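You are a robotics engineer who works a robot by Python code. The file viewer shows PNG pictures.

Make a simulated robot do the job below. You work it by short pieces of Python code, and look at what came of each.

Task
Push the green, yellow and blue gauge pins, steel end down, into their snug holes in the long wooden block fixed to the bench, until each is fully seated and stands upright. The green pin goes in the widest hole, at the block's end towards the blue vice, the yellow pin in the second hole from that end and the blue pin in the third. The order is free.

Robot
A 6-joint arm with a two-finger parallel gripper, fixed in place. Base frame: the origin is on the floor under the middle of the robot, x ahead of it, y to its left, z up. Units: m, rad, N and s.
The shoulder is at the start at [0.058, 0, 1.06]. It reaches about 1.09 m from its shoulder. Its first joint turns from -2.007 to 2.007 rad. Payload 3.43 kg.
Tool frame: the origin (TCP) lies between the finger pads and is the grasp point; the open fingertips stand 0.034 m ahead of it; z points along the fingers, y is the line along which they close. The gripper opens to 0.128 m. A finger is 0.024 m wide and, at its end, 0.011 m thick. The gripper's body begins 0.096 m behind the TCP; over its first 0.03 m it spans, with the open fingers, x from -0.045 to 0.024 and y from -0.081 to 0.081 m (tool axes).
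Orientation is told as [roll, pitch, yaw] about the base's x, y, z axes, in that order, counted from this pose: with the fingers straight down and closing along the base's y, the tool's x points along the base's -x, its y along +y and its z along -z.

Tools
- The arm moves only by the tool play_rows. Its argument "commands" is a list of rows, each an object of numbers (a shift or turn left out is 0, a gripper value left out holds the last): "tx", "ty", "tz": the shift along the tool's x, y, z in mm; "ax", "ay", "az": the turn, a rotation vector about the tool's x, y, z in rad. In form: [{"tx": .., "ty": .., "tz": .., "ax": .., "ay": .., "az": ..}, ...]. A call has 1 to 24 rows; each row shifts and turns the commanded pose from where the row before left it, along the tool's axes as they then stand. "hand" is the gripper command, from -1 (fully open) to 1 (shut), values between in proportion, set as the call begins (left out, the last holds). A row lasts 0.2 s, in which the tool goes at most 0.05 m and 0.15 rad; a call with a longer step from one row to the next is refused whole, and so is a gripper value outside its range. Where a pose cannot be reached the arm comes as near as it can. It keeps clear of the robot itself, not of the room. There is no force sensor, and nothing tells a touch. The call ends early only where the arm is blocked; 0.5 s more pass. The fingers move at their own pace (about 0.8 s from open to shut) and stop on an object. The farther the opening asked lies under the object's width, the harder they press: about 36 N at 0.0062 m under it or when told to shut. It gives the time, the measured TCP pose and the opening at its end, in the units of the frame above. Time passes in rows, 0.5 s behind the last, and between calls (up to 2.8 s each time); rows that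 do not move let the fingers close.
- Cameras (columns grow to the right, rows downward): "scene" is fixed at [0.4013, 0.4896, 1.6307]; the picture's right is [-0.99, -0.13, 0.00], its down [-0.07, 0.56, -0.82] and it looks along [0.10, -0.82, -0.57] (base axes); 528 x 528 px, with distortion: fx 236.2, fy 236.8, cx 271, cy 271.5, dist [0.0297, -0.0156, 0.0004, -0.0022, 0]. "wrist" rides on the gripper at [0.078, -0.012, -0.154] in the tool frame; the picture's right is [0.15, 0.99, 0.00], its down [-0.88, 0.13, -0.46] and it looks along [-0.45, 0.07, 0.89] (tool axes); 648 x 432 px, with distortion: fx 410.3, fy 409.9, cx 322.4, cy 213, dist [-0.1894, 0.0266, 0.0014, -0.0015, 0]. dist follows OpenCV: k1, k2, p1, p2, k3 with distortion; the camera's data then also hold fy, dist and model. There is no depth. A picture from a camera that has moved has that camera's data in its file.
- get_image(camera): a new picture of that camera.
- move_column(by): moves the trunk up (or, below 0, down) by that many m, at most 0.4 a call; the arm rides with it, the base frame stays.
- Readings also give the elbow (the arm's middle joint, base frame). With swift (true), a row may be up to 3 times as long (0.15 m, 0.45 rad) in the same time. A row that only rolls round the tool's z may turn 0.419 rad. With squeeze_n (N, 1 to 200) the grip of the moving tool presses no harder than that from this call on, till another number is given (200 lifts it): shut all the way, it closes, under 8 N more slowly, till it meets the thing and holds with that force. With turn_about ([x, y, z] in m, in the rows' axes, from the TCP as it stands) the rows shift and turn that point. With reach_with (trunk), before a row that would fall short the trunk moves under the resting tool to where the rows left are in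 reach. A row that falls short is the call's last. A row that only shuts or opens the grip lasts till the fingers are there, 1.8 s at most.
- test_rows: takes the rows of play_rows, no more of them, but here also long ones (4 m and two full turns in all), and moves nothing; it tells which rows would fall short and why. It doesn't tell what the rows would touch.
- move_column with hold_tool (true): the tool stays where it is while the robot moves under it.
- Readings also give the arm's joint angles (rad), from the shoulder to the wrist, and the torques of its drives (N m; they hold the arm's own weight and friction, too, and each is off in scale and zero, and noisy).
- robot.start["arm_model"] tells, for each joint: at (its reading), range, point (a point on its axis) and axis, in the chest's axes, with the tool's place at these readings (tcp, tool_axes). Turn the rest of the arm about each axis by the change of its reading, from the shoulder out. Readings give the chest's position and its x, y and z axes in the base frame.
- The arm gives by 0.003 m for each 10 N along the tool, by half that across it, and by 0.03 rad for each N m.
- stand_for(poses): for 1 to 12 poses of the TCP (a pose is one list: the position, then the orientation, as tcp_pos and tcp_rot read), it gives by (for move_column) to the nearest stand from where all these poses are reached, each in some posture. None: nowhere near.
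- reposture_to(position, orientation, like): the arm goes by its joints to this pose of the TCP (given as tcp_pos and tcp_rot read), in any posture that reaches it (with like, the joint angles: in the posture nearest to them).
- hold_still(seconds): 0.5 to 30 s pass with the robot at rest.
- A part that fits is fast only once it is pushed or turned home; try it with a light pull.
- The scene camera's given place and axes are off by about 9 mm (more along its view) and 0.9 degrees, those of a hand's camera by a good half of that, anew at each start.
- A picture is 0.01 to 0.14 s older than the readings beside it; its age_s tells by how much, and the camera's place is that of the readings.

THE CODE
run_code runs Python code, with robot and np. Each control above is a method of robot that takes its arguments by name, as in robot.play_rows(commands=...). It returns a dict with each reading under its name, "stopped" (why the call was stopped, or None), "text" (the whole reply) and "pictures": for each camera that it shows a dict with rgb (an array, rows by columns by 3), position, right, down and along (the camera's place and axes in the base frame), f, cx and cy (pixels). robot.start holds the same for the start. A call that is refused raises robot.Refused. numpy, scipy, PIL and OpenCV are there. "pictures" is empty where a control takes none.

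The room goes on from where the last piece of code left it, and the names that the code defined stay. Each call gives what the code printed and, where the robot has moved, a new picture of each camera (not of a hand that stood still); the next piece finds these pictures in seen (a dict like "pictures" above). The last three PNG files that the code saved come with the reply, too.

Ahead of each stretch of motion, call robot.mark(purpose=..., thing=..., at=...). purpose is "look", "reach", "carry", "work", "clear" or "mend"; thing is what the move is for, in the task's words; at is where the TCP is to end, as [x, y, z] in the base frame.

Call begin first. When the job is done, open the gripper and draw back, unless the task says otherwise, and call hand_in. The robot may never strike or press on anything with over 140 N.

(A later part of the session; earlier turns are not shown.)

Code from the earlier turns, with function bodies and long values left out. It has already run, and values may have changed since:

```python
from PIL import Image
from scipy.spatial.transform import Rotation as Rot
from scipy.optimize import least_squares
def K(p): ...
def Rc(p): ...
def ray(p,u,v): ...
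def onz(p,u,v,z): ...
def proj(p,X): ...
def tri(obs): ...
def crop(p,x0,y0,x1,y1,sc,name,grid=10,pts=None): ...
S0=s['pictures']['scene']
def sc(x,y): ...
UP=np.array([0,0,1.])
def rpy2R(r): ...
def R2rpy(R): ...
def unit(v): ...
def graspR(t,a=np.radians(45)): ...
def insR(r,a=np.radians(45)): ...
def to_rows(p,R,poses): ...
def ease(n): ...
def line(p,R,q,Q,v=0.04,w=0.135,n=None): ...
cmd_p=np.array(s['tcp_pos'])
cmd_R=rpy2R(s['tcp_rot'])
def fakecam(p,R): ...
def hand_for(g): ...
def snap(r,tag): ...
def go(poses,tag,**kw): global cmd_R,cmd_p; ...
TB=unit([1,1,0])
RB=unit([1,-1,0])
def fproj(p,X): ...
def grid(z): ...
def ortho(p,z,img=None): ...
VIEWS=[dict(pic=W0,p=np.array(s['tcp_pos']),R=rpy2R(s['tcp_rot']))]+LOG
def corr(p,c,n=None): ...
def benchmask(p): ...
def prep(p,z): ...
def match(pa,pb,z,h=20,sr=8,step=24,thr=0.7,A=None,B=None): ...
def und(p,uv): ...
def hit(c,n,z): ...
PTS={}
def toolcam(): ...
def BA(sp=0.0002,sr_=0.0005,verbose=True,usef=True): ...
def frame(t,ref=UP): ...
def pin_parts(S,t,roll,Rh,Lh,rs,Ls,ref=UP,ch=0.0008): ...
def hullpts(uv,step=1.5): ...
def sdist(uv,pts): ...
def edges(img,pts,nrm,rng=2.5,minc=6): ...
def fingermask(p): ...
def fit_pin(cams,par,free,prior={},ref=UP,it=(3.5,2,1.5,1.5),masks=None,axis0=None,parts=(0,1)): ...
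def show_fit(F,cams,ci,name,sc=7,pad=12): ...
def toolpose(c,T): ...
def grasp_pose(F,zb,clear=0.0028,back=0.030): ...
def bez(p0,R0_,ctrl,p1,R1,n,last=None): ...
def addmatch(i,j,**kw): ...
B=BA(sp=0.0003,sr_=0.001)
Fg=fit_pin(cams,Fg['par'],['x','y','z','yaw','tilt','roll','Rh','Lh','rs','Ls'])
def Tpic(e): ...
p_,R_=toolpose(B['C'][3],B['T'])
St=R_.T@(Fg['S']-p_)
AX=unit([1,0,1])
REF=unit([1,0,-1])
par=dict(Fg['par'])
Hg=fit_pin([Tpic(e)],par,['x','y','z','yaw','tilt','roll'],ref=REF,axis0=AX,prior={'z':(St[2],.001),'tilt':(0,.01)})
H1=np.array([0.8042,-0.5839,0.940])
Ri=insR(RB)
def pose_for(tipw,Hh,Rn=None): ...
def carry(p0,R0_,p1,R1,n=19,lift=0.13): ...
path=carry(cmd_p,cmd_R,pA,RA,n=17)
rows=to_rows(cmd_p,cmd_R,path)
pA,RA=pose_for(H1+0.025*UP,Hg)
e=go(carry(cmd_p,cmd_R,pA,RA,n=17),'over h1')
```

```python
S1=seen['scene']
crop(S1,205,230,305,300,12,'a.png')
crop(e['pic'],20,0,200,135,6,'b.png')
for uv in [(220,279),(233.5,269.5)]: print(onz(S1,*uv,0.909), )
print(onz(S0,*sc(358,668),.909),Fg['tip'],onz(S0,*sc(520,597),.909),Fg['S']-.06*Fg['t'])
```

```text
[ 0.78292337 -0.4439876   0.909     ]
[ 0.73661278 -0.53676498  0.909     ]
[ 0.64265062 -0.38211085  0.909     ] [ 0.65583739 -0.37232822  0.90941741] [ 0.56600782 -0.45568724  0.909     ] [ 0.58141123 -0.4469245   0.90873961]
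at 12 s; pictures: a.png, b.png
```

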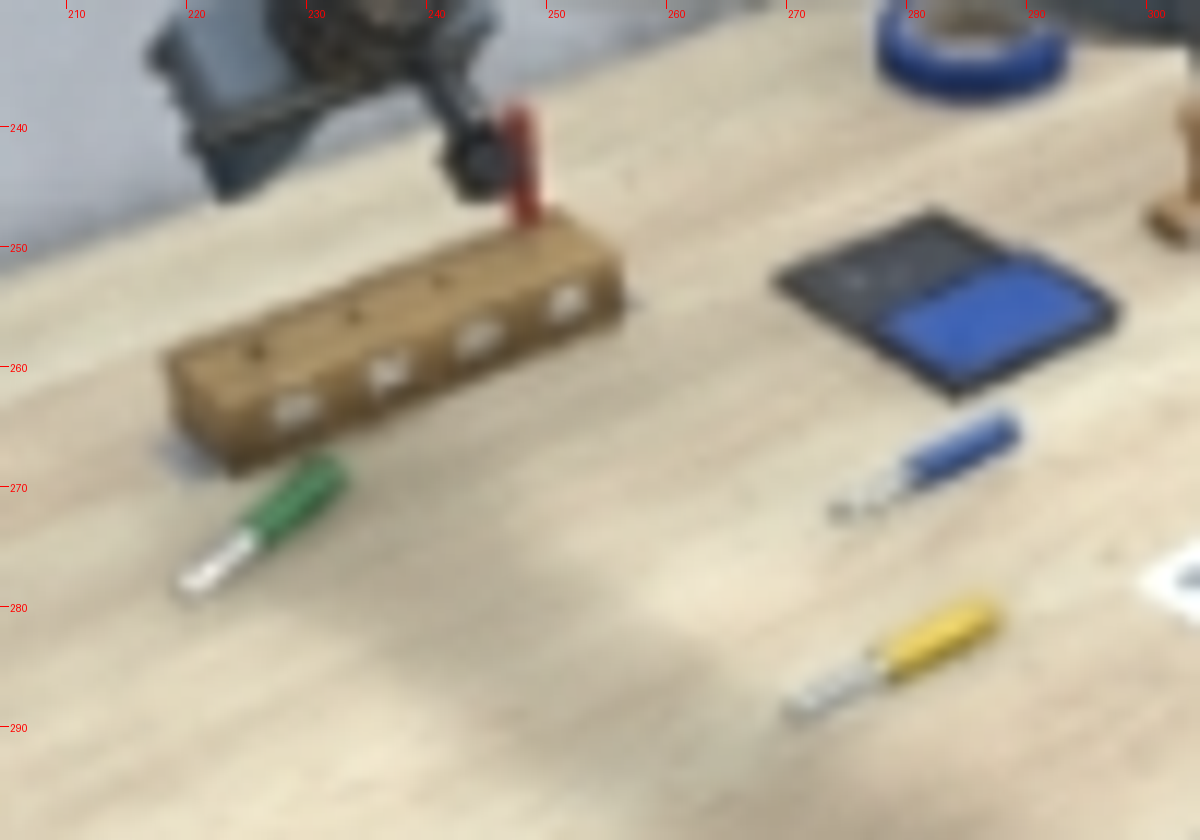

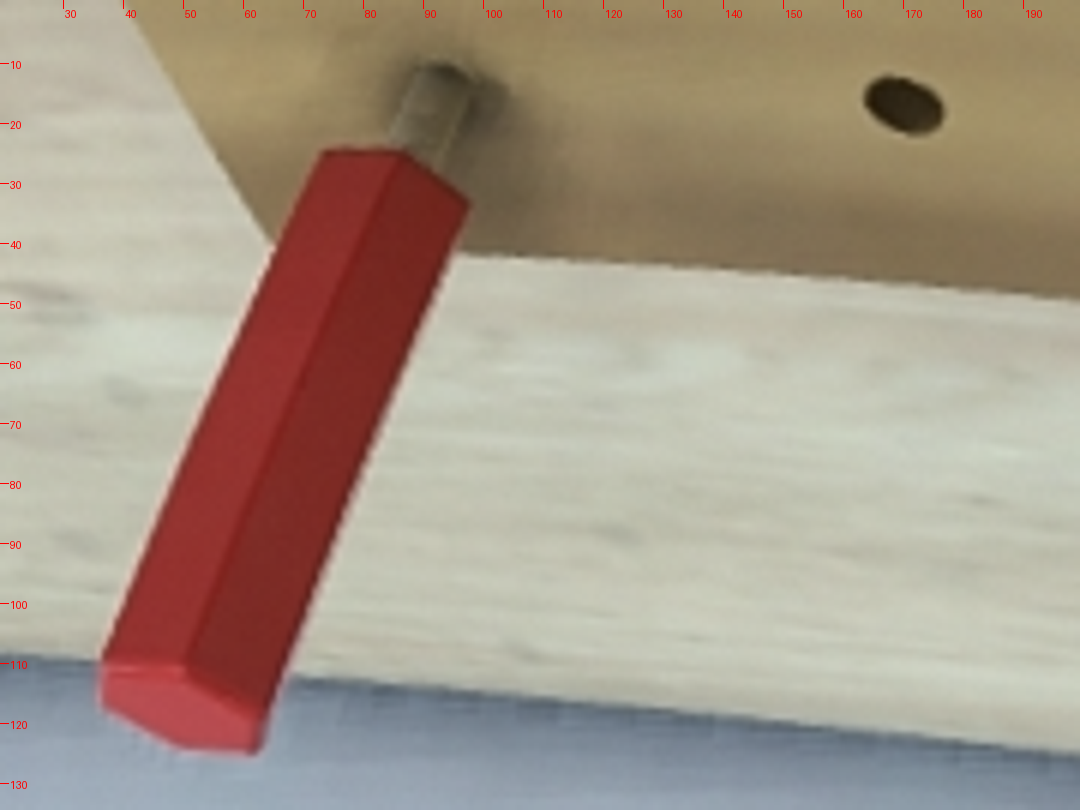

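```python
def circ(Cn,r): 
    k=np.arange(72)*np.pi/36; return Cn+r*np.c_[np.cos(k),np.sin(k),0*k]
def hole_px(c,Cn,r,avoid=None,rngs=(4,2,1.5)):
    img=c['rgb'].astype(float).mean(2,keepdims=True); uv0=fproj(c,circ(Cn,r)); c0=fproj(c,Cn); x=np.array([0,0,1.])
    for rng in rngs:
        uv=c0+x[:2]+(uv0-c0)*x[2]; pts,nr=hullpts(uv,0.7)
        if avoid is not None:
            ok=avoid(pts); pts,nr=pts[ok],nr[ok]
        q,ok=edges(img,pts,nr,rng); q=q[ok]
        o=least_squares(lambda y:sdist(c0+y[:2]+(uv0-c0)*y[2],q)/0.2,x,loss='soft_l1'); x=o.x
    return c0+x[:2],x[2]*r,np.sqrt(np.mean(o.fun**2))*.2,len(q)
C=B['C']+[corr(v['pic'],B['c']) for v in VIEWS[len(B['C']):]]
HS={k:H1-0.05*i*TB for i,k in enumerate(['h1','h2','h3'])}; HR={'h1':.0062,'h2':.0052,'h3':.0042}
for k in HS:
    PTS[k]={}
    for i in (1,2,5):
        if i==1 and k!='h1': continue
        uv,r,rms,n=hole_px(C[i],HS[k],HR[k]); PTS[k][i]=uv; print(k,i,uv.round(2),(uv-fproj(C[i],HS[k])).round(2),round(r*1000,2),round(rms,2),n)
addmatch(2,5,h=16,step=12,thr=.6);addmatch(1,5,h=16,step=12,thr=.6);addmatch(3,4)
B=BA(sp=0.0003,sr_=0.001); print(B['X'])
print([np.linalg.norm(B['X'][a]-B['X'][b]) for a,b in (('h1','h2'),('h2','h3'))])
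H4=B['X']['h3']+(B['X']['h3']-B['X']['h1'])/2
par=dict(x=H4[0],y=H4[1],z=0.955,yaw=0,tilt=0,roll=0,Rh=.009,Lh=.0592,rs=.003,Ls=.015,bias=0)
Fr=fit_pin([B['C'][5]],par,['x','y','z','roll','Rh'],ref=-RB,axis0=-UP,prior={'x':(H4[0],.0005),'y':(H4[1],.0005)},parts=(0,),it=(5,3,2,1.5))
print(H4);show_fit(Fr,[B['C'][5]],0,'a.png',6)
```

```text
h1 1 [628.6  310.65] [ 0.84 -0.29] 5.99 0.13 36
h1 2 [627.32 184.78] [ 0.67 -0.5 ] 6.05 0.09 52
h1 5 [338.51  36.67] [ 0.47 -1.17] 6.18 0.1 79
h2 2 [634.13 242.  ] [ 0.65 -0.14] 5.13 0.12 47
h2 5 [253.41  24.99] [-0.57 -1.49] 5.12 0.14 66
h3 2 [638.27 303.68] [0.61 0.15] 4.07 0.12 39
h3 5 [170.25  17.18] [-1.56 -1.43] 4.08 0.11 51
2 5 160 (array([-0.13, -2.43]), array([0.31, 0.16]))
1 5 3 (array([ 0.32, -2.29]), array([0.01, 0.03]))
3 4 127 (array([-0.39, -0.43]), array([0.17, 0.17]))
c [ 0.85  1.11  4.17 -1.98  0.52 -0.98] sd [0.84 0.74 0.87 0.19 0.27 0.46]
z 0.89919 0.00056 fing [0.0235 0.001  0.034 ] rms 0.17
[[-0.17  0.03 -0.13  0.03  0.01  0.03]
 [-0.42 -0.45  0.16 -0.04  0.11  0.41]
 [ 0.12 -0.63 -1.83 -0.03 -0.12 -0.71]
 [ 0.56  0.46  0.73  0.    0.03  0.03]
 [ 0.49  0.53  0.69  0.06  0.01 -0.03]
 [-0.98  0.23 -0.26 -0.02 -0.04  0.09]]
{'h1': array([ 0.80271673, -0.58278683,  0.94144642]), 'h2': array([ 0.76732846, -0.61815118,  0.94137629]), 'h3': array([ 0.73184597, -0.65325799,  0.94167473])}
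[np.float64(0.05002970523724848), np.float64(0.04991577880264944)]
{'x': (0.69601, 8e-05), 'y': (-0.68867, 0.00045), 'z': (0.95703, 0.00023), 'roll': (-0.58506, 0.03592), 'Rh': (0.00849, 0.00012)} rms px 0.41
[ 0.69641059 -0.68849358  0.94178889]
at 12 s; pictures: a.png
```

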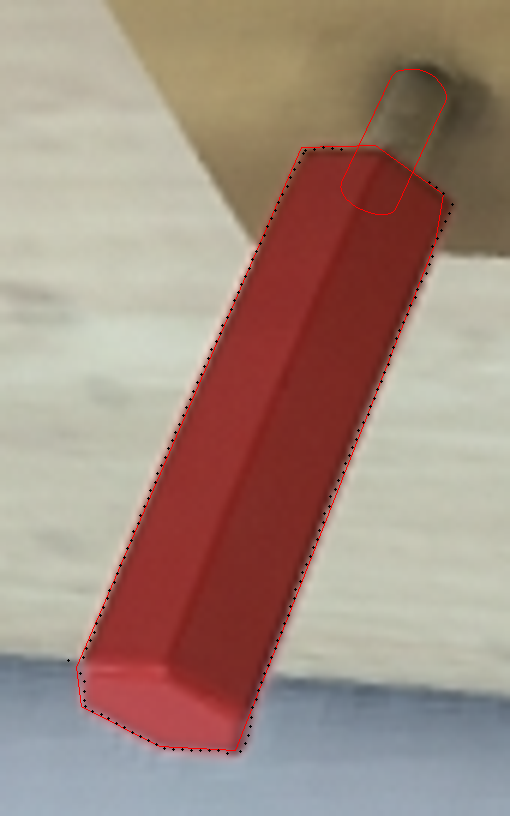

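```python
Fr=fit_pin([B['C'][5]],dict(par,roll=-0.05,z=.956),['x','y','z','roll','Rh'],ref=-RB,axis0=-UP,prior={'x':(H4[0],.0005),'y':(H4[1],.0005)},parts=(0,),it=(2,2,1.5))
off=np.array([.014,.009,0])
a_=onz(S1,220,278.5,.909)+off; b_=onz(S1,232.3,268.7,.909)+off; print(a_,b_,np.linalg.norm(a_-b_))
tf=unit(a_-b_); Cf=(a_+b_)/2; print(np.degrees(np.arctan2(tf[1],tf[0])))
Gf=Cf-0.0125*tf; print(Gf)
def leanR(t,a,rho):
    t=unit([t[0],t[1],0]); return Rot.from_rotvec(t*rho).as_matrix()@graspR(t,a)
for a in (-15,0,20,45):
  for rho in (0,6,10,14,20):
    R=leanR(tf,np.radians(a),np.radians(rho)); p=Gf-0.029*R[:,2]; w=p-0.251*R[:,2]
    print(a,rho,R[:,2].round(2),'wrist dist',np.linalg.norm(w-[.058,0,1.06]).round(3),'horiz',np.linalg.norm(w[:2]-[.058,0]).round(3))
```

```text
{'x': (0.69578, 8e-05), 'y': (-0.68869, 0.00053), 'z': (0.95699, 0.00024), 'roll': (-0.27894, 0.0268), 'Rh': (0.00859, 0.0001)} rms px 0.42
[ 0.79822145 -0.43915547  0.909     ] [ 0.75905348 -0.53448229  0.909     ] 0.10305984060064659
67.66317531724026
[ 0.77388683 -0.49838095  0.909     ]
-15 0 [-0.1  -0.24 -0.97] wrist dist 0.868 horiz 0.86
-15 6 [-0.19 -0.2  -0.96] wrist dist 0.895 horiz 0.888
-15 10 [-0.25 -0.18 -0.95] wrist dist 0.913 horiz 0.906
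-15 14 [-0.31 -0.15 -0.94] wrist dist 0.931 horiz 0.924
-15 20 [-0.4  -0.11 -0.91] wrist dist 0.957 horiz 0.951
0 0 [ 0.  0. -1.] wrist dist 0.882 horiz 0.872
0 6 [-0.1   0.04 -0.99] wrist dist 0.91 horiz 0.901
0 10 [-0.16  0.07 -0.98] wrist dist 0.928 horiz 0.92
0 14 [-0.22  0.09 -0.97] wrist dist 0.946 horiz 0.939
0 20 [-0.32  0.13 -0.94] wrist dist 0.972 horiz 0.966
20 0 [ 0.13  0.32 -0.94] wrist dist 0.905 horiz 0.898
20 6 [ 0.04  0.35 -0.93] wrist dist 0.931 horiz 0.924
20 10 [-0.02  0.38 -0.93] wrist dist 0.948 horiz 0.941
20 14 [-0.08  0.4  -0.91] wrist dist 0.964 horiz 0.958
20 20 [-0.17  0.44 -0.88] wrist dist 0.988 horiz 0.984
45 0 [ 0.27  0.65 -0.71] wrist dist 0.937 horiz 0.935
45 6 [ 0.2   0.68 -0.7 ] wrist dist 0.955 horiz 0.954
45 10 [ 0.16  0.7  -0.7 ] wrist dist 0.968 horiz 0.967
45 14 [ 0.11  0.72 -0.69] wrist dist 0.98 horiz 0.979
45 20 [ 0.05  0.75 -0.66] wrist dist 0.998 horiz 0.997
at 12 s; pictures: none, as the robot has not moved
```

```python
def leanR(t,a,rho):
    t=unit([t[0],t[1],0]); return Rot.from_rotvec(-t*rho).as_matrix()@graspR(t,a)
Rl=leanR(tf,0,np.radians(11)); pl=Gf-0.030*Rl[:,2]
Rp=leanR(tf,0,np.radians(16)); pp=Gf-(0.030+0.055)*Rp[:,2]
path=line(cmd_p,cmd_R,pp,Rp)
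rows=to_rows(cmd_p,cmd_R,path+line(pp,Rp,pl,Rl,n=4))
for q,Q in path: print(q.round(3),'tips',(q+Q@[0,0,.034]).round(3),'cam',(q+Q@B['T']['position']).round(3),np.linalg.norm(q-.251*Q[:,2]-[.058,0,1.06]).round(3))
print(np.linalg.norm(pl-.251*Rl[:,2]-[.058,0,1.06]))
tr=robot.test_rows(commands=rows)['text']; print(tr)
if 'every row' in tr:
    robot.mark(purpose='mend',thing='green gauge pin',at=pl.tolist())
    e=go(path,'pre fallen',hand=hand_for(0.034)); VIEWS.append(e)
```

```text
[ 0.785 -0.563  1.054] tips [ 0.802 -0.58   1.029] cam [ 0.664 -0.453  1.111] 0.768
[ 0.783 -0.557  1.048] tips [ 0.798 -0.574  1.023] cam [ 0.67  -0.442  1.113] 0.771
[ 0.779 -0.55   1.042] tips [ 0.794 -0.566  1.016] cam [ 0.677 -0.43   1.115] 0.775
[ 0.776 -0.543  1.036] tips [ 0.789 -0.557  1.008] cam [ 0.684 -0.42   1.118] 0.779
[ 0.773 -0.535  1.03 ] tips [ 0.785 -0.549  1.001] cam [ 0.692 -0.412  1.121] 0.784
[ 0.77  -0.528  1.024] tips [ 0.781 -0.54   0.994] cam [ 0.699 -0.405  1.124] 0.788
[ 0.766 -0.521  1.017] tips [ 0.777 -0.532  0.987] cam [ 0.706 -0.4    1.127] 0.792
[ 0.763 -0.514  1.011] tips [ 0.773 -0.523  0.98 ] cam [ 0.713 -0.397  1.13 ] 0.795
[ 0.76  -0.506  1.005] tips [ 0.769 -0.514  0.973] cam [ 0.719 -0.395  1.132] 0.798
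[ 0.756 -0.499  0.999] tips [ 0.765 -0.505  0.966] cam [ 0.725 -0.395  1.134] 0.8
[ 0.754 -0.493  0.994] tips [ 0.762 -0.497  0.961] cam [ 0.729 -0.397  1.136] 0.801
[ 0.752 -0.489  0.991] tips [ 0.761 -0.493  0.958] cam [ 0.731 -0.398  1.136] 0.801
0.8294683295742267
every row is in reach
pre fallen 5 stopped None t 14.5 pos [0.7525, -0.4898, 0.9878] err mm [ 0.3 -0.3 -2.9] rot err [-0.0034 -0.0005  0.0047] gap 0.0342
 q [0.634, 0.93, 0.0, 0.848, 0.073, 1.089, 1.299] tau [0.35, -38.9, -0.08, -11.96, 0.21, -0.42, 0.09]
at 14 s; pictures: scene, wrist
```

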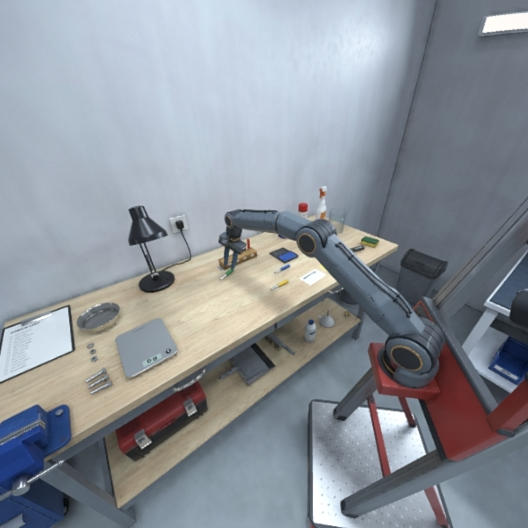

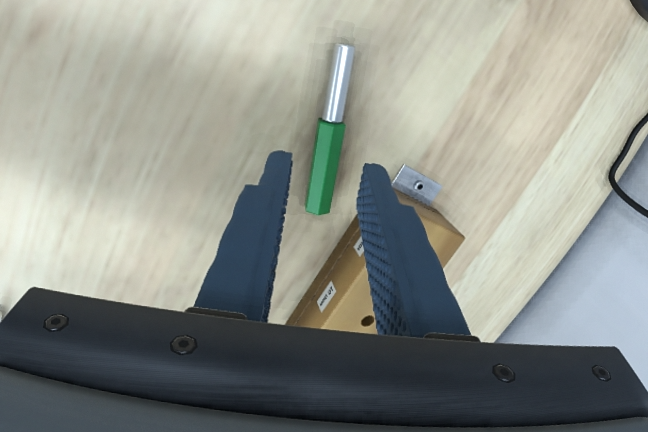

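```python
addmatch(2,6);addmatch(5,6,h=16,step=16);addmatch(3,6)
B=BA(sp=0.0003,sr_=0.001)
c=B['C'][6]; zp=B['z']+0.009
S_=hit(c,und(c,[(332,120)]),zp)[0]; T_=hit(c,und(c,[(344.5,45)]),zp)[0]; print(S_,T_)
for r0 in (0,0.35,-0.35):
    par=dict(Fg['par']); par.update(x=S_[0],y=S_[1],z=zp,yaw=np.arctan2(*(T_-S_)[[1,0]]),tilt=0,roll=r0)
    Ff=fit_pin([c],par,['x','y','z','yaw','roll','tilt'],prior={'z':(zp,.0005),'tilt':(0,.02)},it=(5,3,2,1.5))
show_fit(Ff,[c],0,'a.png',6)
crop(c,290,100,370,230,8,'b.png')
```

```text
2 6 55 (array([-0.73, -0.6 ]), array([0.34, 0.2 ]))
5 6 93 (array([-0.76, -0.78]), array([0.24, 0.18]))
3 6 34 (array([-0.4 , -0.49]), array([0.31, 0.16]))
c [ 0.77  1.15  4.15 -1.86  0.57 -1.07] sd [0.79 0.63 0.79 0.17 0.25 0.37]
z 0.89939 0.00043 fing [0.0235 0.0011 0.0339] rms 0.17
[[-0.36 -0.21 -0.08  0.06 -0.03  0.05]
 [-0.24 -0.57  0.43 -0.01  0.1   0.3 ]
 [ 0.39 -0.83 -1.56 -0.06 -0.12 -0.81]
 [ 0.7   0.38  1.03 -0.06  0.07  0.01]
 [ 0.6   0.43  0.96  0.01  0.04 -0.04]
 [-0.88 -0.28 -0.1  -0.05 -0.17  0.  ]
 [-0.55  0.81 -1.04  0.11  0.11  0.22]]
[ 0.78207674 -0.48203297  0.90839154] [ 0.79903907 -0.44138136  0.90839154]
{'x': (0.78512, 0.00016), 'y': (-0.48657, 0.00022), 'z': (0.89699, 0.00048), 'yaw': (1.08995, 0.01005), 'roll': (-0.32815, 0.02435), 'tilt': (-0.23365, 0.02645)} rms px 1.13
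{'x': (0.78515, 0.00015), 'y': (-0.48673, 0.00023), 'z': (0.89677, 0.00047), 'yaw': (1.08948, 0.01006), 'roll': (0.71886, 0.01569), 'tilt': (-0.23339, 0.02535)} rms px 1.17
{'x': (0.78509, 0.00016), 'y': (-0.48652, 0.00023), 'z': (0.89708, 0.00048), 'yaw': (1.09171, 0.00853), 'roll': (-0.32771, 0.02809), 'tilt': (-0.23046, 0.02181)} rms px 1.12
at 14 s; pictures: a.png, b.png
```

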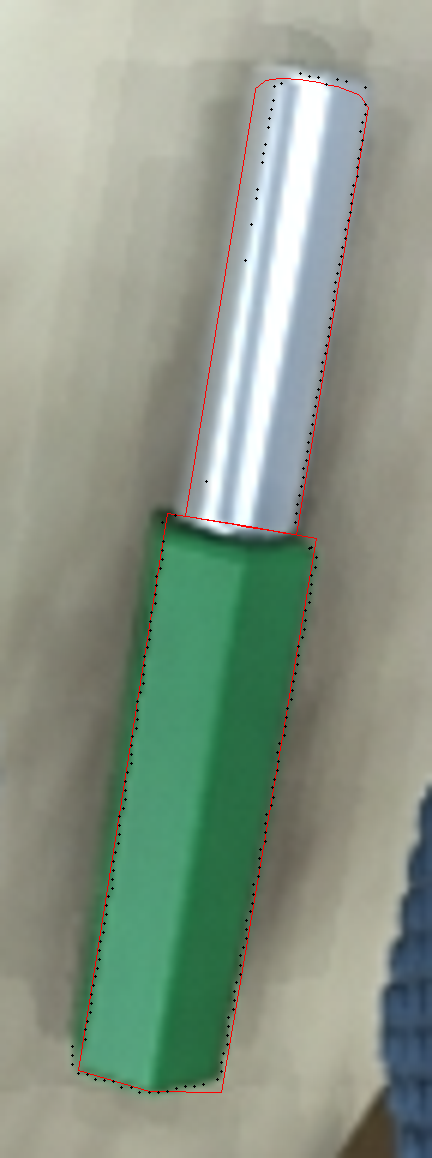

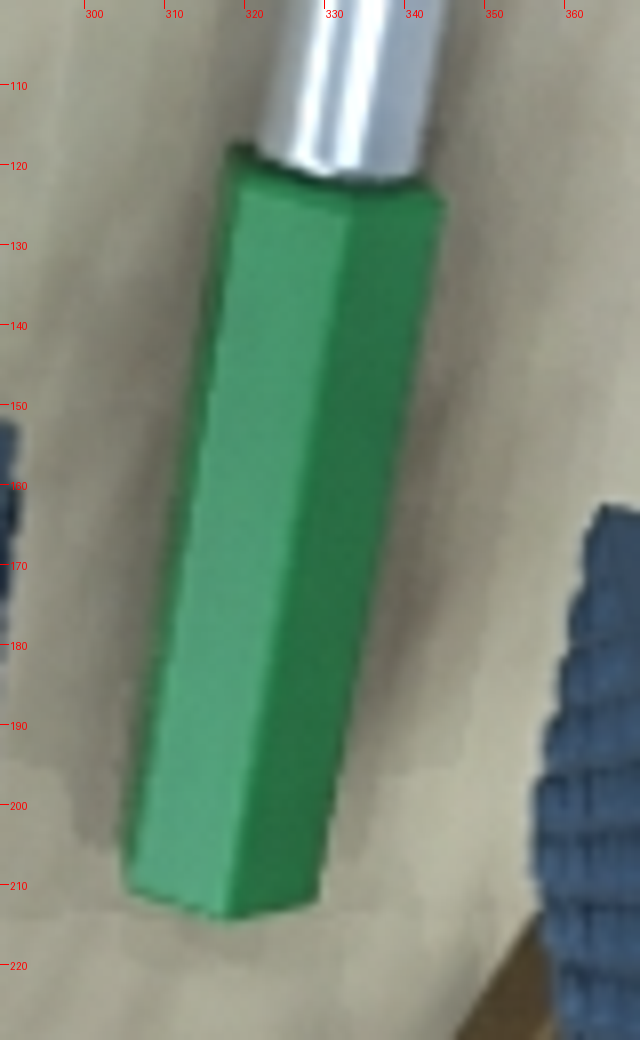

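```python
a1=hit(c,und(c,[(333.5,124.3)]),zp+.009)[0]; a2=hit(c,und(c,[(317.8,214.5)]),zp+.009)[0]; print(a1,a2,np.linalg.norm(a1-a2),np.degrees(np.arctan2(*(a1-a2)[[1,0]])))
print(c['position'])
for r0 in (0,0.35,-0.35):
    par=dict(Fg['par']); par.update(x=S_[0],y=S_[1],z=zp,yaw=np.arctan2(*(T_-S_)[[1,0]]),tilt=0,roll=r0)
    Ff=fit_pin([c],par,['x','y','yaw','roll','Lh','Rh'],it=(3,2,1.5,1.5),parts=(0,))
show_fit(Ff,[c],0,'a.png',6)
```

```text
[ 0.78027219 -0.4813985   0.91739154] [ 0.75723851 -0.53570655  0.91739154] 0.05899080922145932 67.01674003949522
[ 0.72965948 -0.39616292  1.13447441]
{'x': (0.78209, 0.00011), 'y': (-0.48374, 0.00023), 'yaw': (1.16933, 0.00207), 'roll': (-0.31951, 0.01865), 'Lh': (0.05829, 0.00027), 'Rh': (0.00859, 5e-05)} rms px 0.4
{'x': (0.78257, 0.00017), 'y': (-0.4827, 0.00036), 'yaw': (1.17013, 0.00162), 'roll': (-0.12512, 0.09679), 'Lh': (0.05976, 0.00049), 'Rh': (0.0079, 0.00024)} rms px 0.25
{'x': (0.78315, 0.02936), 'y': (-0.48123, 0.06891), 'yaw': (1.16951, 0.00247), 'roll': (-0.3195, 0.04154), 'Lh': (0.06103, 0.07486), 'Rh': (0.00858, 0.0001)} rms px 0.38
at 14 s; pictures: a.png
```

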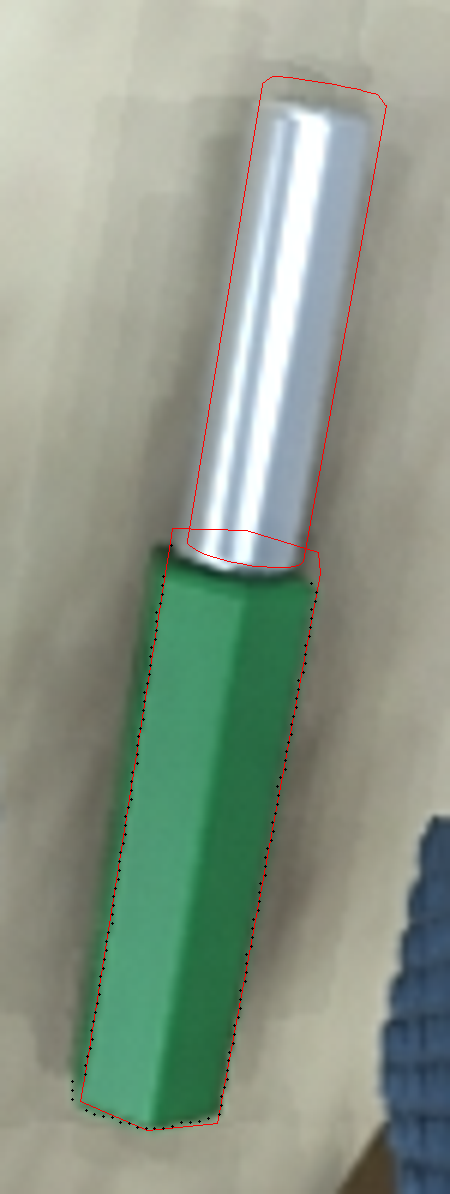

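```python
def now(i=-1):
    return toolpose(B['C'][i],B['T'])
for i in range(1,len(VIEWS)):
    p_,R_=now(i); v=VIEWS[i]; print(i,'cam-based',((p_-v['cp'])*1000).round(2),Rot.from_matrix(R_@v['cR'].T).as_rotvec().round(4),'read',((v['p']-v['cp'])*1000).round(2))
tf=np.array([np.cos(np.radians(67)),np.sin(np.radians(67)),0]); Sf=np.array([0.7817,-0.482,zp]); Gf=Sf-0.022*tf
rho=np.radians(9.5); Rl=leanR(tf,0,rho); gap=0.027
d=(0.009-0.0008-(gap/2+0.011)*np.sin(rho))/np.cos(rho); print('depth',d)
pl=Gf-(0.034-d)*Rl[:,2]; print(pl,np.linalg.norm(pl-.251*Rl[:,2]-[.058,0,1.06]))
pl_c=pl+np.array([0,0,0.002])
path=bez(cmd_p,cmd_R,[pl_c-0.03*Rl[:,2]],pl_c,Rl,5,last=[.2,.52,.78,.93,1])
tr=robot.test_rows(commands=to_rows(cmd_p,cmd_R,path))['text']; print(tr)
if 'every row' in tr:
    robot.mark(purpose='mend',thing='green gauge pin',at=pl.tolist())
    e=go(path,'at fallen',hand=hand_for(gap)); VIEWS.append(e)
    addmatch(6,7); B=BA(sp=0.0003,sr_=0.001,verbose=False)
    p_,R_=now(); print('G in tool',R_.T@(Gf-p_),'t',R_.T@tf,'near corner z',(p_+R_@[0,-gap/2-.011,.034])[2]-B['z'])
    crop(e['pic'],260,10,400,230,5,'b.png')
```

```text
1 cam-based [ 0.2  -0.55 -0.22] [ 0.0026  0.0033 -0.0017] read [ 1.   -0.95 -0.29]
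2 cam-based [ 0.82 -0.23 -1.39] [-0.0011  0.0053  0.0069] read [ 0.44 -0.94  0.  ]
3 cam-based [-0.24 -0.15 -1.79] [ 0.0007  0.0028 -0.001 ] read [-0.36  0.26 -1.09]
4 cam-based [-0.21 -0.24 -1.97] [ 0.0003  0.003  -0.0009] read [-0.26  0.26 -1.29]
5 cam-based [-0.12  0.63 -0.57] [-0.0047  0.0011  0.0017] read [-0.63 -0.33 -0.1 ]
6 cam-based [-0.5   0.72 -1.67] [-0.0037 -0.0006  0.0026] read [ 0.28 -0.32 -2.91]
depth 0.004214127885406932
[ 0.76857863 -0.50033024  0.93776892] 0.8380237505183683
every row is in reach
at fallen 6 stopped None t 16.0 pos [0.7691, -0.4996, 0.9393] err mm [ 0.5  0.7 -0.5] rot err [0.0025 0.0009 0.0012] gap 0.0271
 q [0.623, 1.204, 0.0, 0.428, 0.04, 1.347, 1.342] tau [0.06, -42.69, 0.1, -11.49, 0.14, -0.42, 0.11]
6 7 65 (array([ 0.31, -1.15]), array([0.6 , 0.78]))
G in tool [-0.00086064 -0.00016632  0.03084832] t [9.99998875e-01 5.46600070e-04 1.39695381e-03] near corner z 0.0019693048973089544
at 16 s; pictures: scene, wrist, b.png
```

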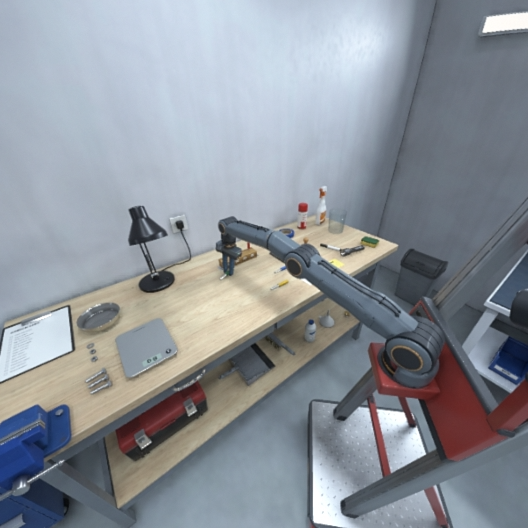

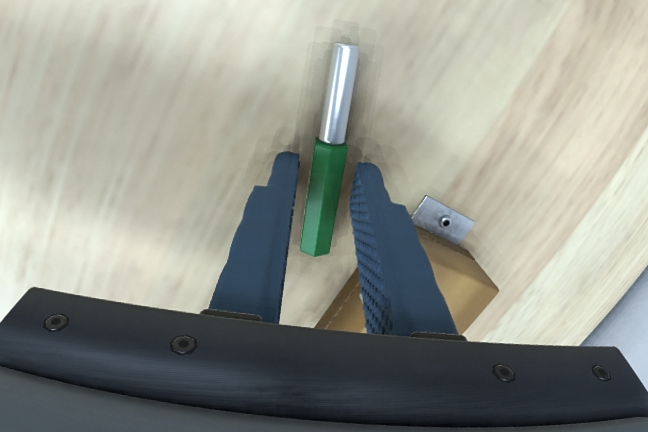

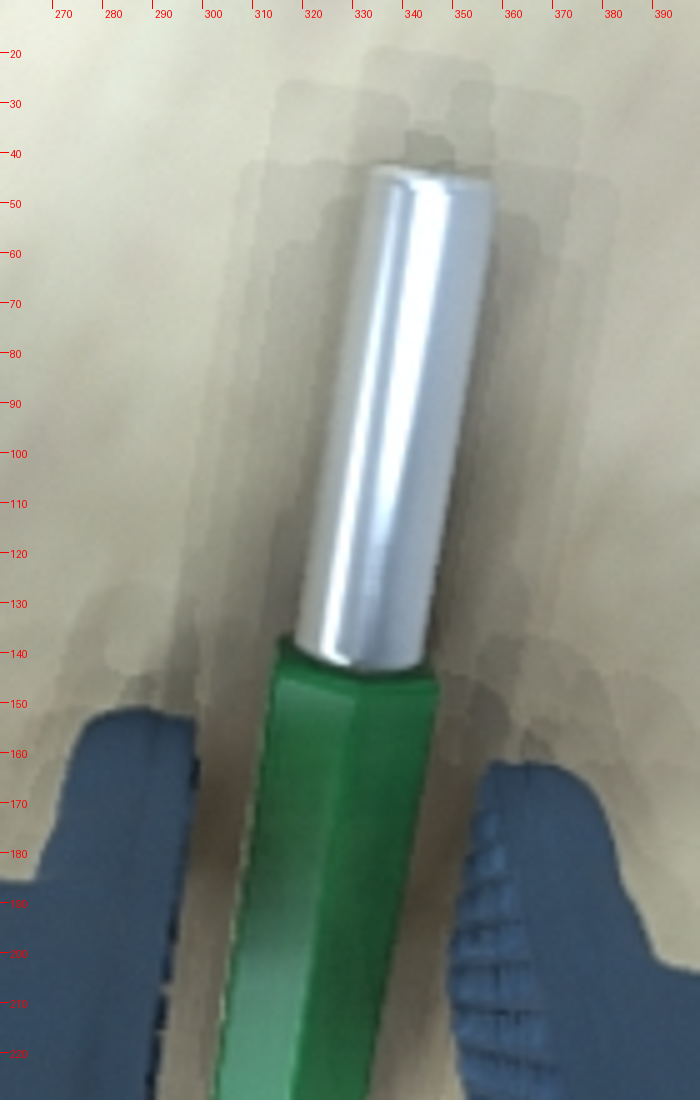

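```python
e=go([(cmd_p+0.0018*cmd_R[:,2],cmd_R)],'close fallen',hand=1.0); EA=e
crop(e['pic'],260,30,400,270,4,'a.png')
print(toolpose(corr(e['pic'],B['c']),B['T']))
```

```text
close fallen 7 stopped None t 16.6 pos [0.7694, -0.5011, 0.9382] err mm [ 0.5 -0.7  0.2] rot err [0.0025 0.0009 0.0012] gap 0.0168
 q [0.623, 1.206, 0.0, 0.429, 0.04, 1.344, 1.342] tau [0.31, -42.24, 0.09, -11.14, 0.07, -0.29, 0.15]
(array([ 0.76943003, -0.49807315,  0.93762607]), array([[ 0.3896694 ,  0.90822527,  0.152593  ],
       [ 0.92095419, -0.38447522, -0.06342072],
       [ 0.00106793,  0.16524427, -0.98625209]]))
at 17 s; pictures: scene, wrist, a.png
```

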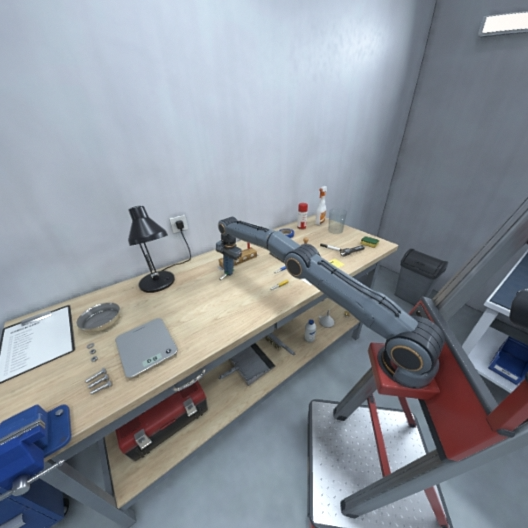

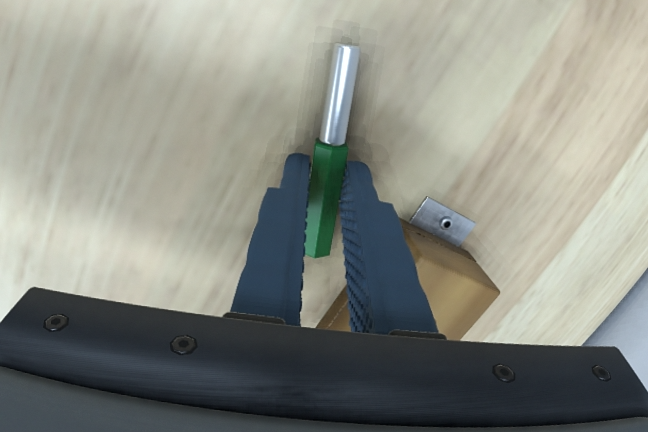

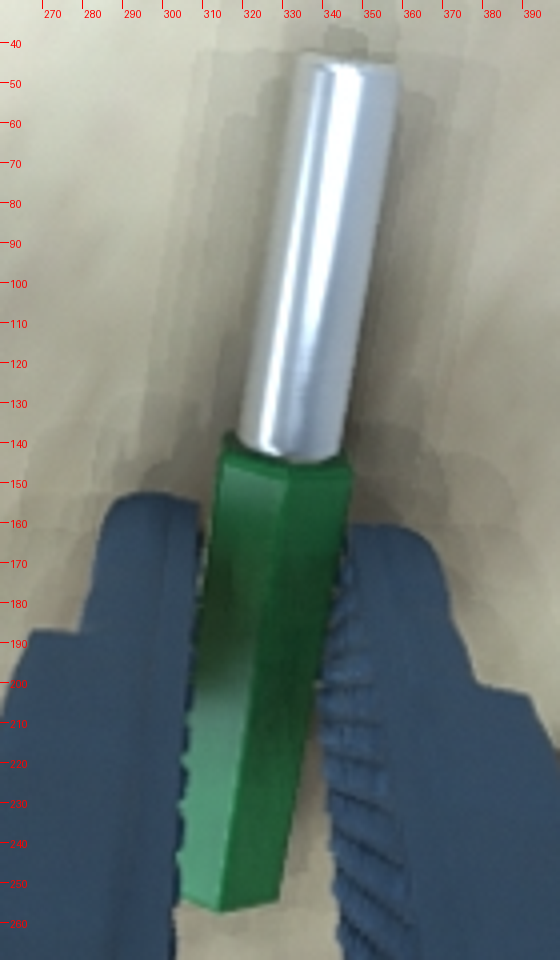

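```python
Gn=np.array([0.700,-0.452,zp]); Rv=graspR(TB,0); pn=Gn+(0.0294+0.003)*UP
robot.mark(purpose='mend',thing='green gauge pin',at=pn.tolist())
path=bez(cmd_p,cmd_R,[cmd_p+0.012*UP,pn+0.012*UP],pn,Rv,7)
e=go(path,'moved'); EB=e
def side(es,box,sc_,name):
    x0,y0,x1,y1=box
    Image.fromarray(np.concatenate([x['pic']['rgb'][y0:y1,x0:x1] for x in es],1)).resize(((x1-x0)*sc_*len(es),(y1-y0)*sc_),Image.BICUBIC).save(name)
side([EA,EB],(285,30,375,270),4,'a.png')
```

```text
moved 8 stopped None t 18.5 pos [0.701, -0.452, 0.9398] err mm [ 1.  0. -1.] rot err [-0.0042 -0.0014  0.0002] gap 0.0168
 q [0.613, 0.965, 0.0, 0.88, -0.003, 1.295, 1.744] tau [0.73, -39.38, -0.03, -11.65, 0.17, -0.08, 0.11]
at 18 s; pictures: scene, wrist, a.png
```

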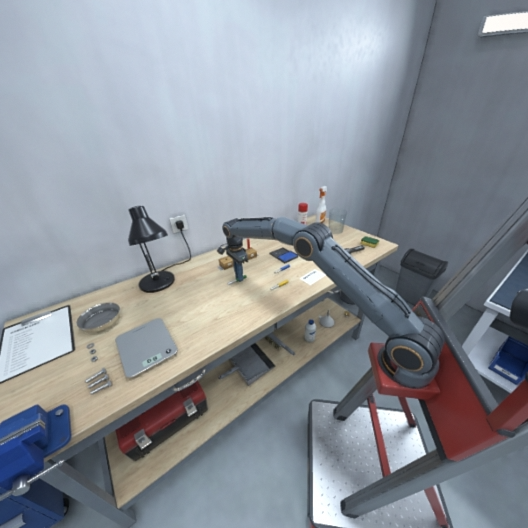

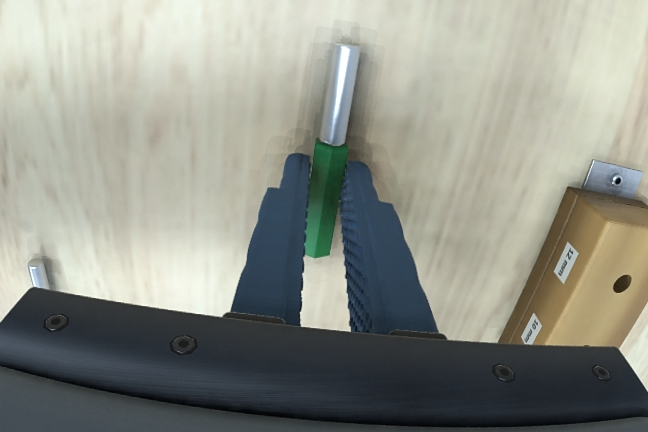

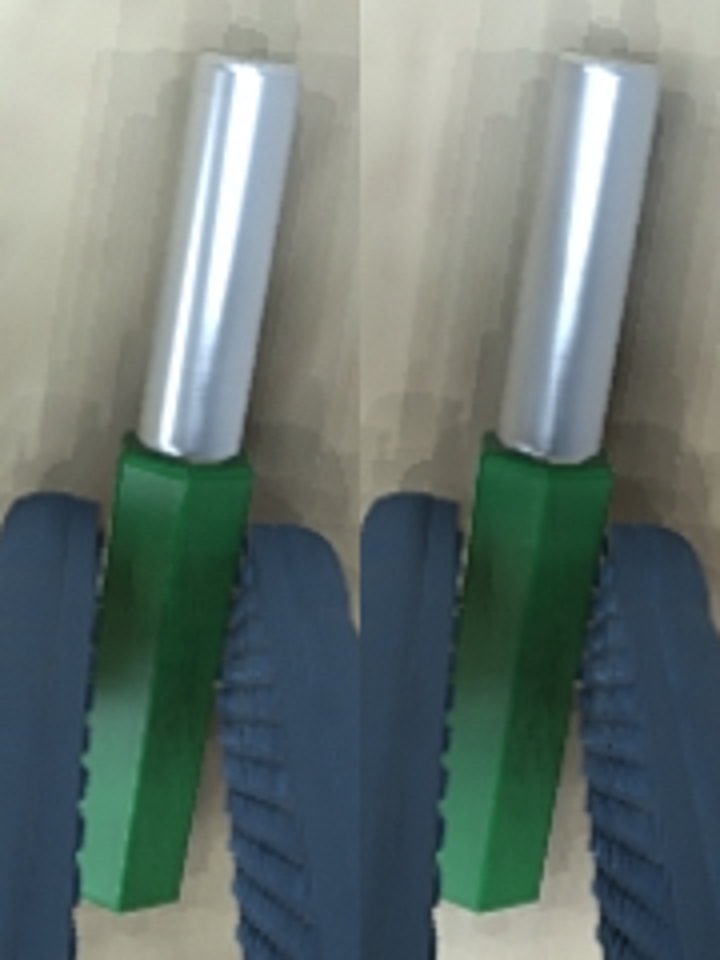

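```python
VIEWS.append(EB); addmatch(6,8); addmatch(2,8); B=BA(sp=0.0003,sr_=0.001,verbose=False)
p_,R_=now(); print(p_,B['z'])
Gn=p_+R_@[-.0005,0,.0294]; print('pin axis over its rest height',Gn[2]-B['z']-.009); Gn[2]=B['z']+.009
robot.mark(purpose='mend',thing='green gauge pin',at=(Gn-0.01556*TB+0.0245*UP).tolist())
e=go([(cmd_p-0.0015*UP,cmd_R)],'set down',hand=hand_for(0.03))
if e['gap']>0.025:
    path=[]
    c0=cmd_p+cmd_R@[-.012,0,.034]; c1=Gn.copy(); c1[2]=B['z']+0.0026
    for f in ease(8):
        R=graspR(TB,np.radians(45)*f); cc=c0+(c1-c0)*f+0.002*np.sin(np.pi*f)*UP; path.append((cc-R@[-.012,0,.034],R))
    e=go(path,'pitched'); VIEWS.append(e)
```

```text
6 8 11 (array([ 1.68, -0.58]), array([0.24, 0.12]))
2 8 40 (array([ 1.43, -0.58]), array([0.38, 0.09]))
[ 0.70031832 -0.45114531  0.93997656] 0.8989910025683708
pin axis over its rest height 0.0025866075251531704
set down 9 stopped None t 19.2 pos [0.7, -0.4522, 0.9389] err mm [ 0.  -0.2 -0.4] rot err [-0.0028 -0.      0.0002] gap 0.0297
 q [0.613, 0.969, 0.0, 0.878, -0.003, 1.293, 1.744] tau [0.23, -39.76, -0.12, -11.26, 0.06, -0.15, 0.1]
pitched 10 stopped None t 21.3 pos [0.6896, -0.4632, 0.9335] err mm [ 0.6 -0.6 -0.6] rot err [-0.002  -0.     -0.0002] gap 0.0297
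 q [0.86, 1.005, 0.0, 0.998, 0.813, 1.318, 1.206] tau [0.46, -39.92, -0.02, -10.61, 1.02, 0.25, 0.11]
at 21 s; pictures: scene, wrist
```

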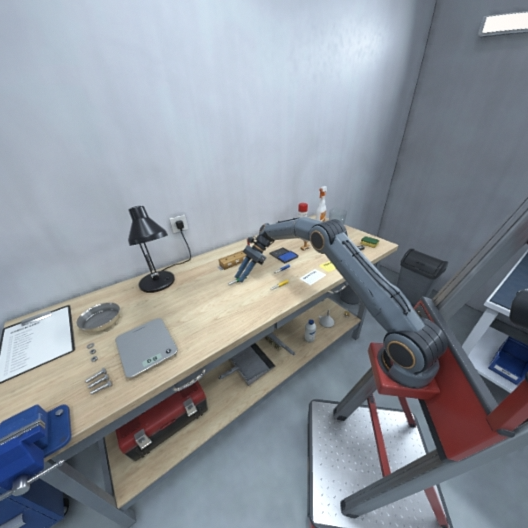

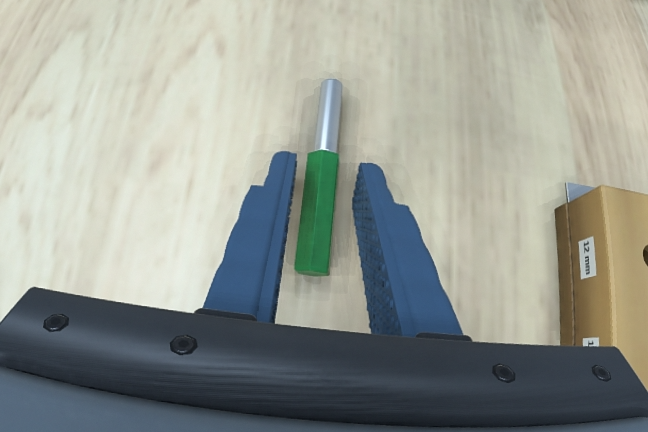

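```python
addmatch(2,9); addmatch(8,9); addmatch(3,9); B=BA(sp=0.0003,sr_=0.001)
def chroma(c,k=1.0,lum=0.25):
    im=c['rgb'].astype(float); Y=im@[.299,.587,.114]
    d=dict(c); d['rgb0']=c['rgb']; d['rgb']=np.stack([lum*Y,(im[...,2]-Y)*k*2,(im[...,0]-Y)*k*2],-1); return d
def fitp(cams,par,free,**kw):
    if 'masks' not in kw: kw['masks']=[fingermask(c) for c in cams]
    return fit_pin([chroma(c) for c in cams],par,free,**kw)
c=B['C'][9]; zp=B['z']+.009; p_,R_=now()
S_=hit(c,und(c,[(323.5,155)]),zp)[0]
par=dict(Fg['par']); par.update(x=S_[0],y=S_[1],z=zp,yaw=np.pi/4,tilt=0,roll=0.1,rs=.006)
Fn=fitp([c],par,['x','y','yaw','roll','Lh','Rh','Ls','rs'])
show_fit(Fn,[c],0,'a.png',5)
print('S in tool',R_.T@(Fn['S']-p_),'t',R_.T@Fn['t'],'corner z',(p_+R_@[-.012,0,.034])[2]-B['z'])
print(fitp(B['C'][1:4],Fg['par'],['x','y','z','yaw','tilt','roll','Rh','Lh','rs','Ls'])['S'])
```

```text
2 9 95 (array([0.22, 0.5 ]), array([0.34, 0.31]))
8 9 48 (array([0.53, 0.72]), array([0.38, 0.23]))
3 9 49 (array([0.33, 0.5 ]), array([0.27, 0.22]))
c [ 0.99  1.02  4.09 -1.55  0.68 -0.85] sd [0.72 0.56 0.72 0.15 0.23 0.31]
z 0.89893 0.00033 fing [0.0235 0.0011 0.0342] rms 0.19
[[-0.15 -0.62 -0.    0.04 -0.11  0.03]
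 [-0.21 -0.64  0.41 -0.13  0.07  0.28]
 [ 0.42 -1.11 -1.58  0.08 -0.05 -0.86]
 [ 0.76  0.19  0.96  0.05  0.21 -0.11]
 [ 0.71  0.23  0.88  0.1   0.17 -0.17]
 [-0.43 -0.29 -0.1  -0.03 -0.2  -0.11]
 [-0.24  0.8  -1.16  0.25  0.3  -0.03]
 [-0.05  0.56  0.33  0.12  0.03  0.77]
 [-1.1   0.06  0.53  0.01 -0.57 -0.09]
 [ 0.3   0.32 -0.76 -0.76  0.03  0.26]]
{'x': (0.71346, 0.00026), 'y': (-0.43545, 0.00025), 'yaw': (0.78244, 0.00073), 'roll': (0.94974, 0.0138), 'Lh': (0.05715, 0.00037), 'Rh': (0.00887, 3e-05), 'Ls': (0.0457, 0.00037), 'rs': (0.00591, 3e-05)} rms px 0.4
S in tool [ 0.00836599 -0.00186281  0.04301892] t [0.70880609 0.00245196 0.70539912] corner z 0.0010279407590013667
{'x': (0.62443, 0.00015), 'y': (-0.40362, 0.00014), 'z': (0.91009, 0.00018), 'yaw': (0.78541, 0.00058), 'tilt': (-0.04247, 0.00434), 'roll': (0.47397, 0.02212), 'Rh': (0.00777, 2e-05), 'Lh': (0.0611, 0.0002), 'rs': (0.00578, 3e-05), 'Ls': (0.04465, 0.00024)} rms px 0.34
[ 0.62443085 -0.40361883  0.91008669]
at 21 s; pictures: a.png
```

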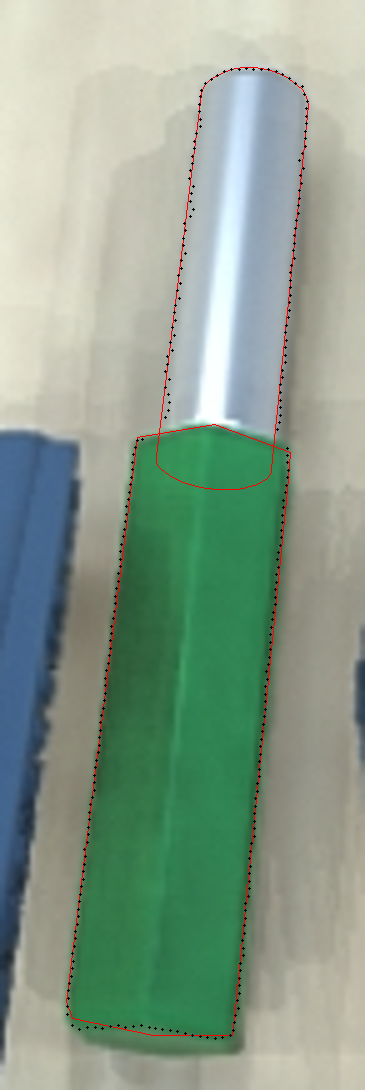

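```python
e=go([(cmd_p-0.0018*cmd_R[:,1],cmd_R)],'close g2',hand=1.0); EA=e; VIEWS.append(e)
e=go([(cmd_p+0.005*UP,cmd_R),(cmd_p+0.012*UP,cmd_R)],'lift g2'); EB=e
r=robot.hold_still(seconds=2.0); EC=snap(r,'hold'); print(r['finger_gap'],r['t'])
side([EA,EB,EC],(285,65,365,290),4,'a.png')
```

```text
close g2 11 stopped None t 22.1 pos [0.688, -0.4616, 0.9339] err mm [ 0.2 -0.3 -0.2] rot err [-0.002  -0.      0.0008] gap 0.0162
 q [0.86, 1.002, 0.0, 1.007, 0.815, 1.314, 1.203] tau [0.2, -38.66, -0.05, -10.98, 0.83, 0.38, 0.16]
lift g2 12 stopped None t 23.0 pos [0.6877, -0.4613, 0.9443] err mm [-0.1  0.  -1.8] rot err [-0.0041  0.0021 -0.0002] gap 0.0162
 q [0.86, 0.988, 0.0, 1.004, 0.81, 1.326, 1.216] tau [0.33, -39.5, 0.0, -11.5, 1.2, 0.33, 0.11]
0.0162 25.0
at 25 s; pictures: scene, wrist, a.png
```

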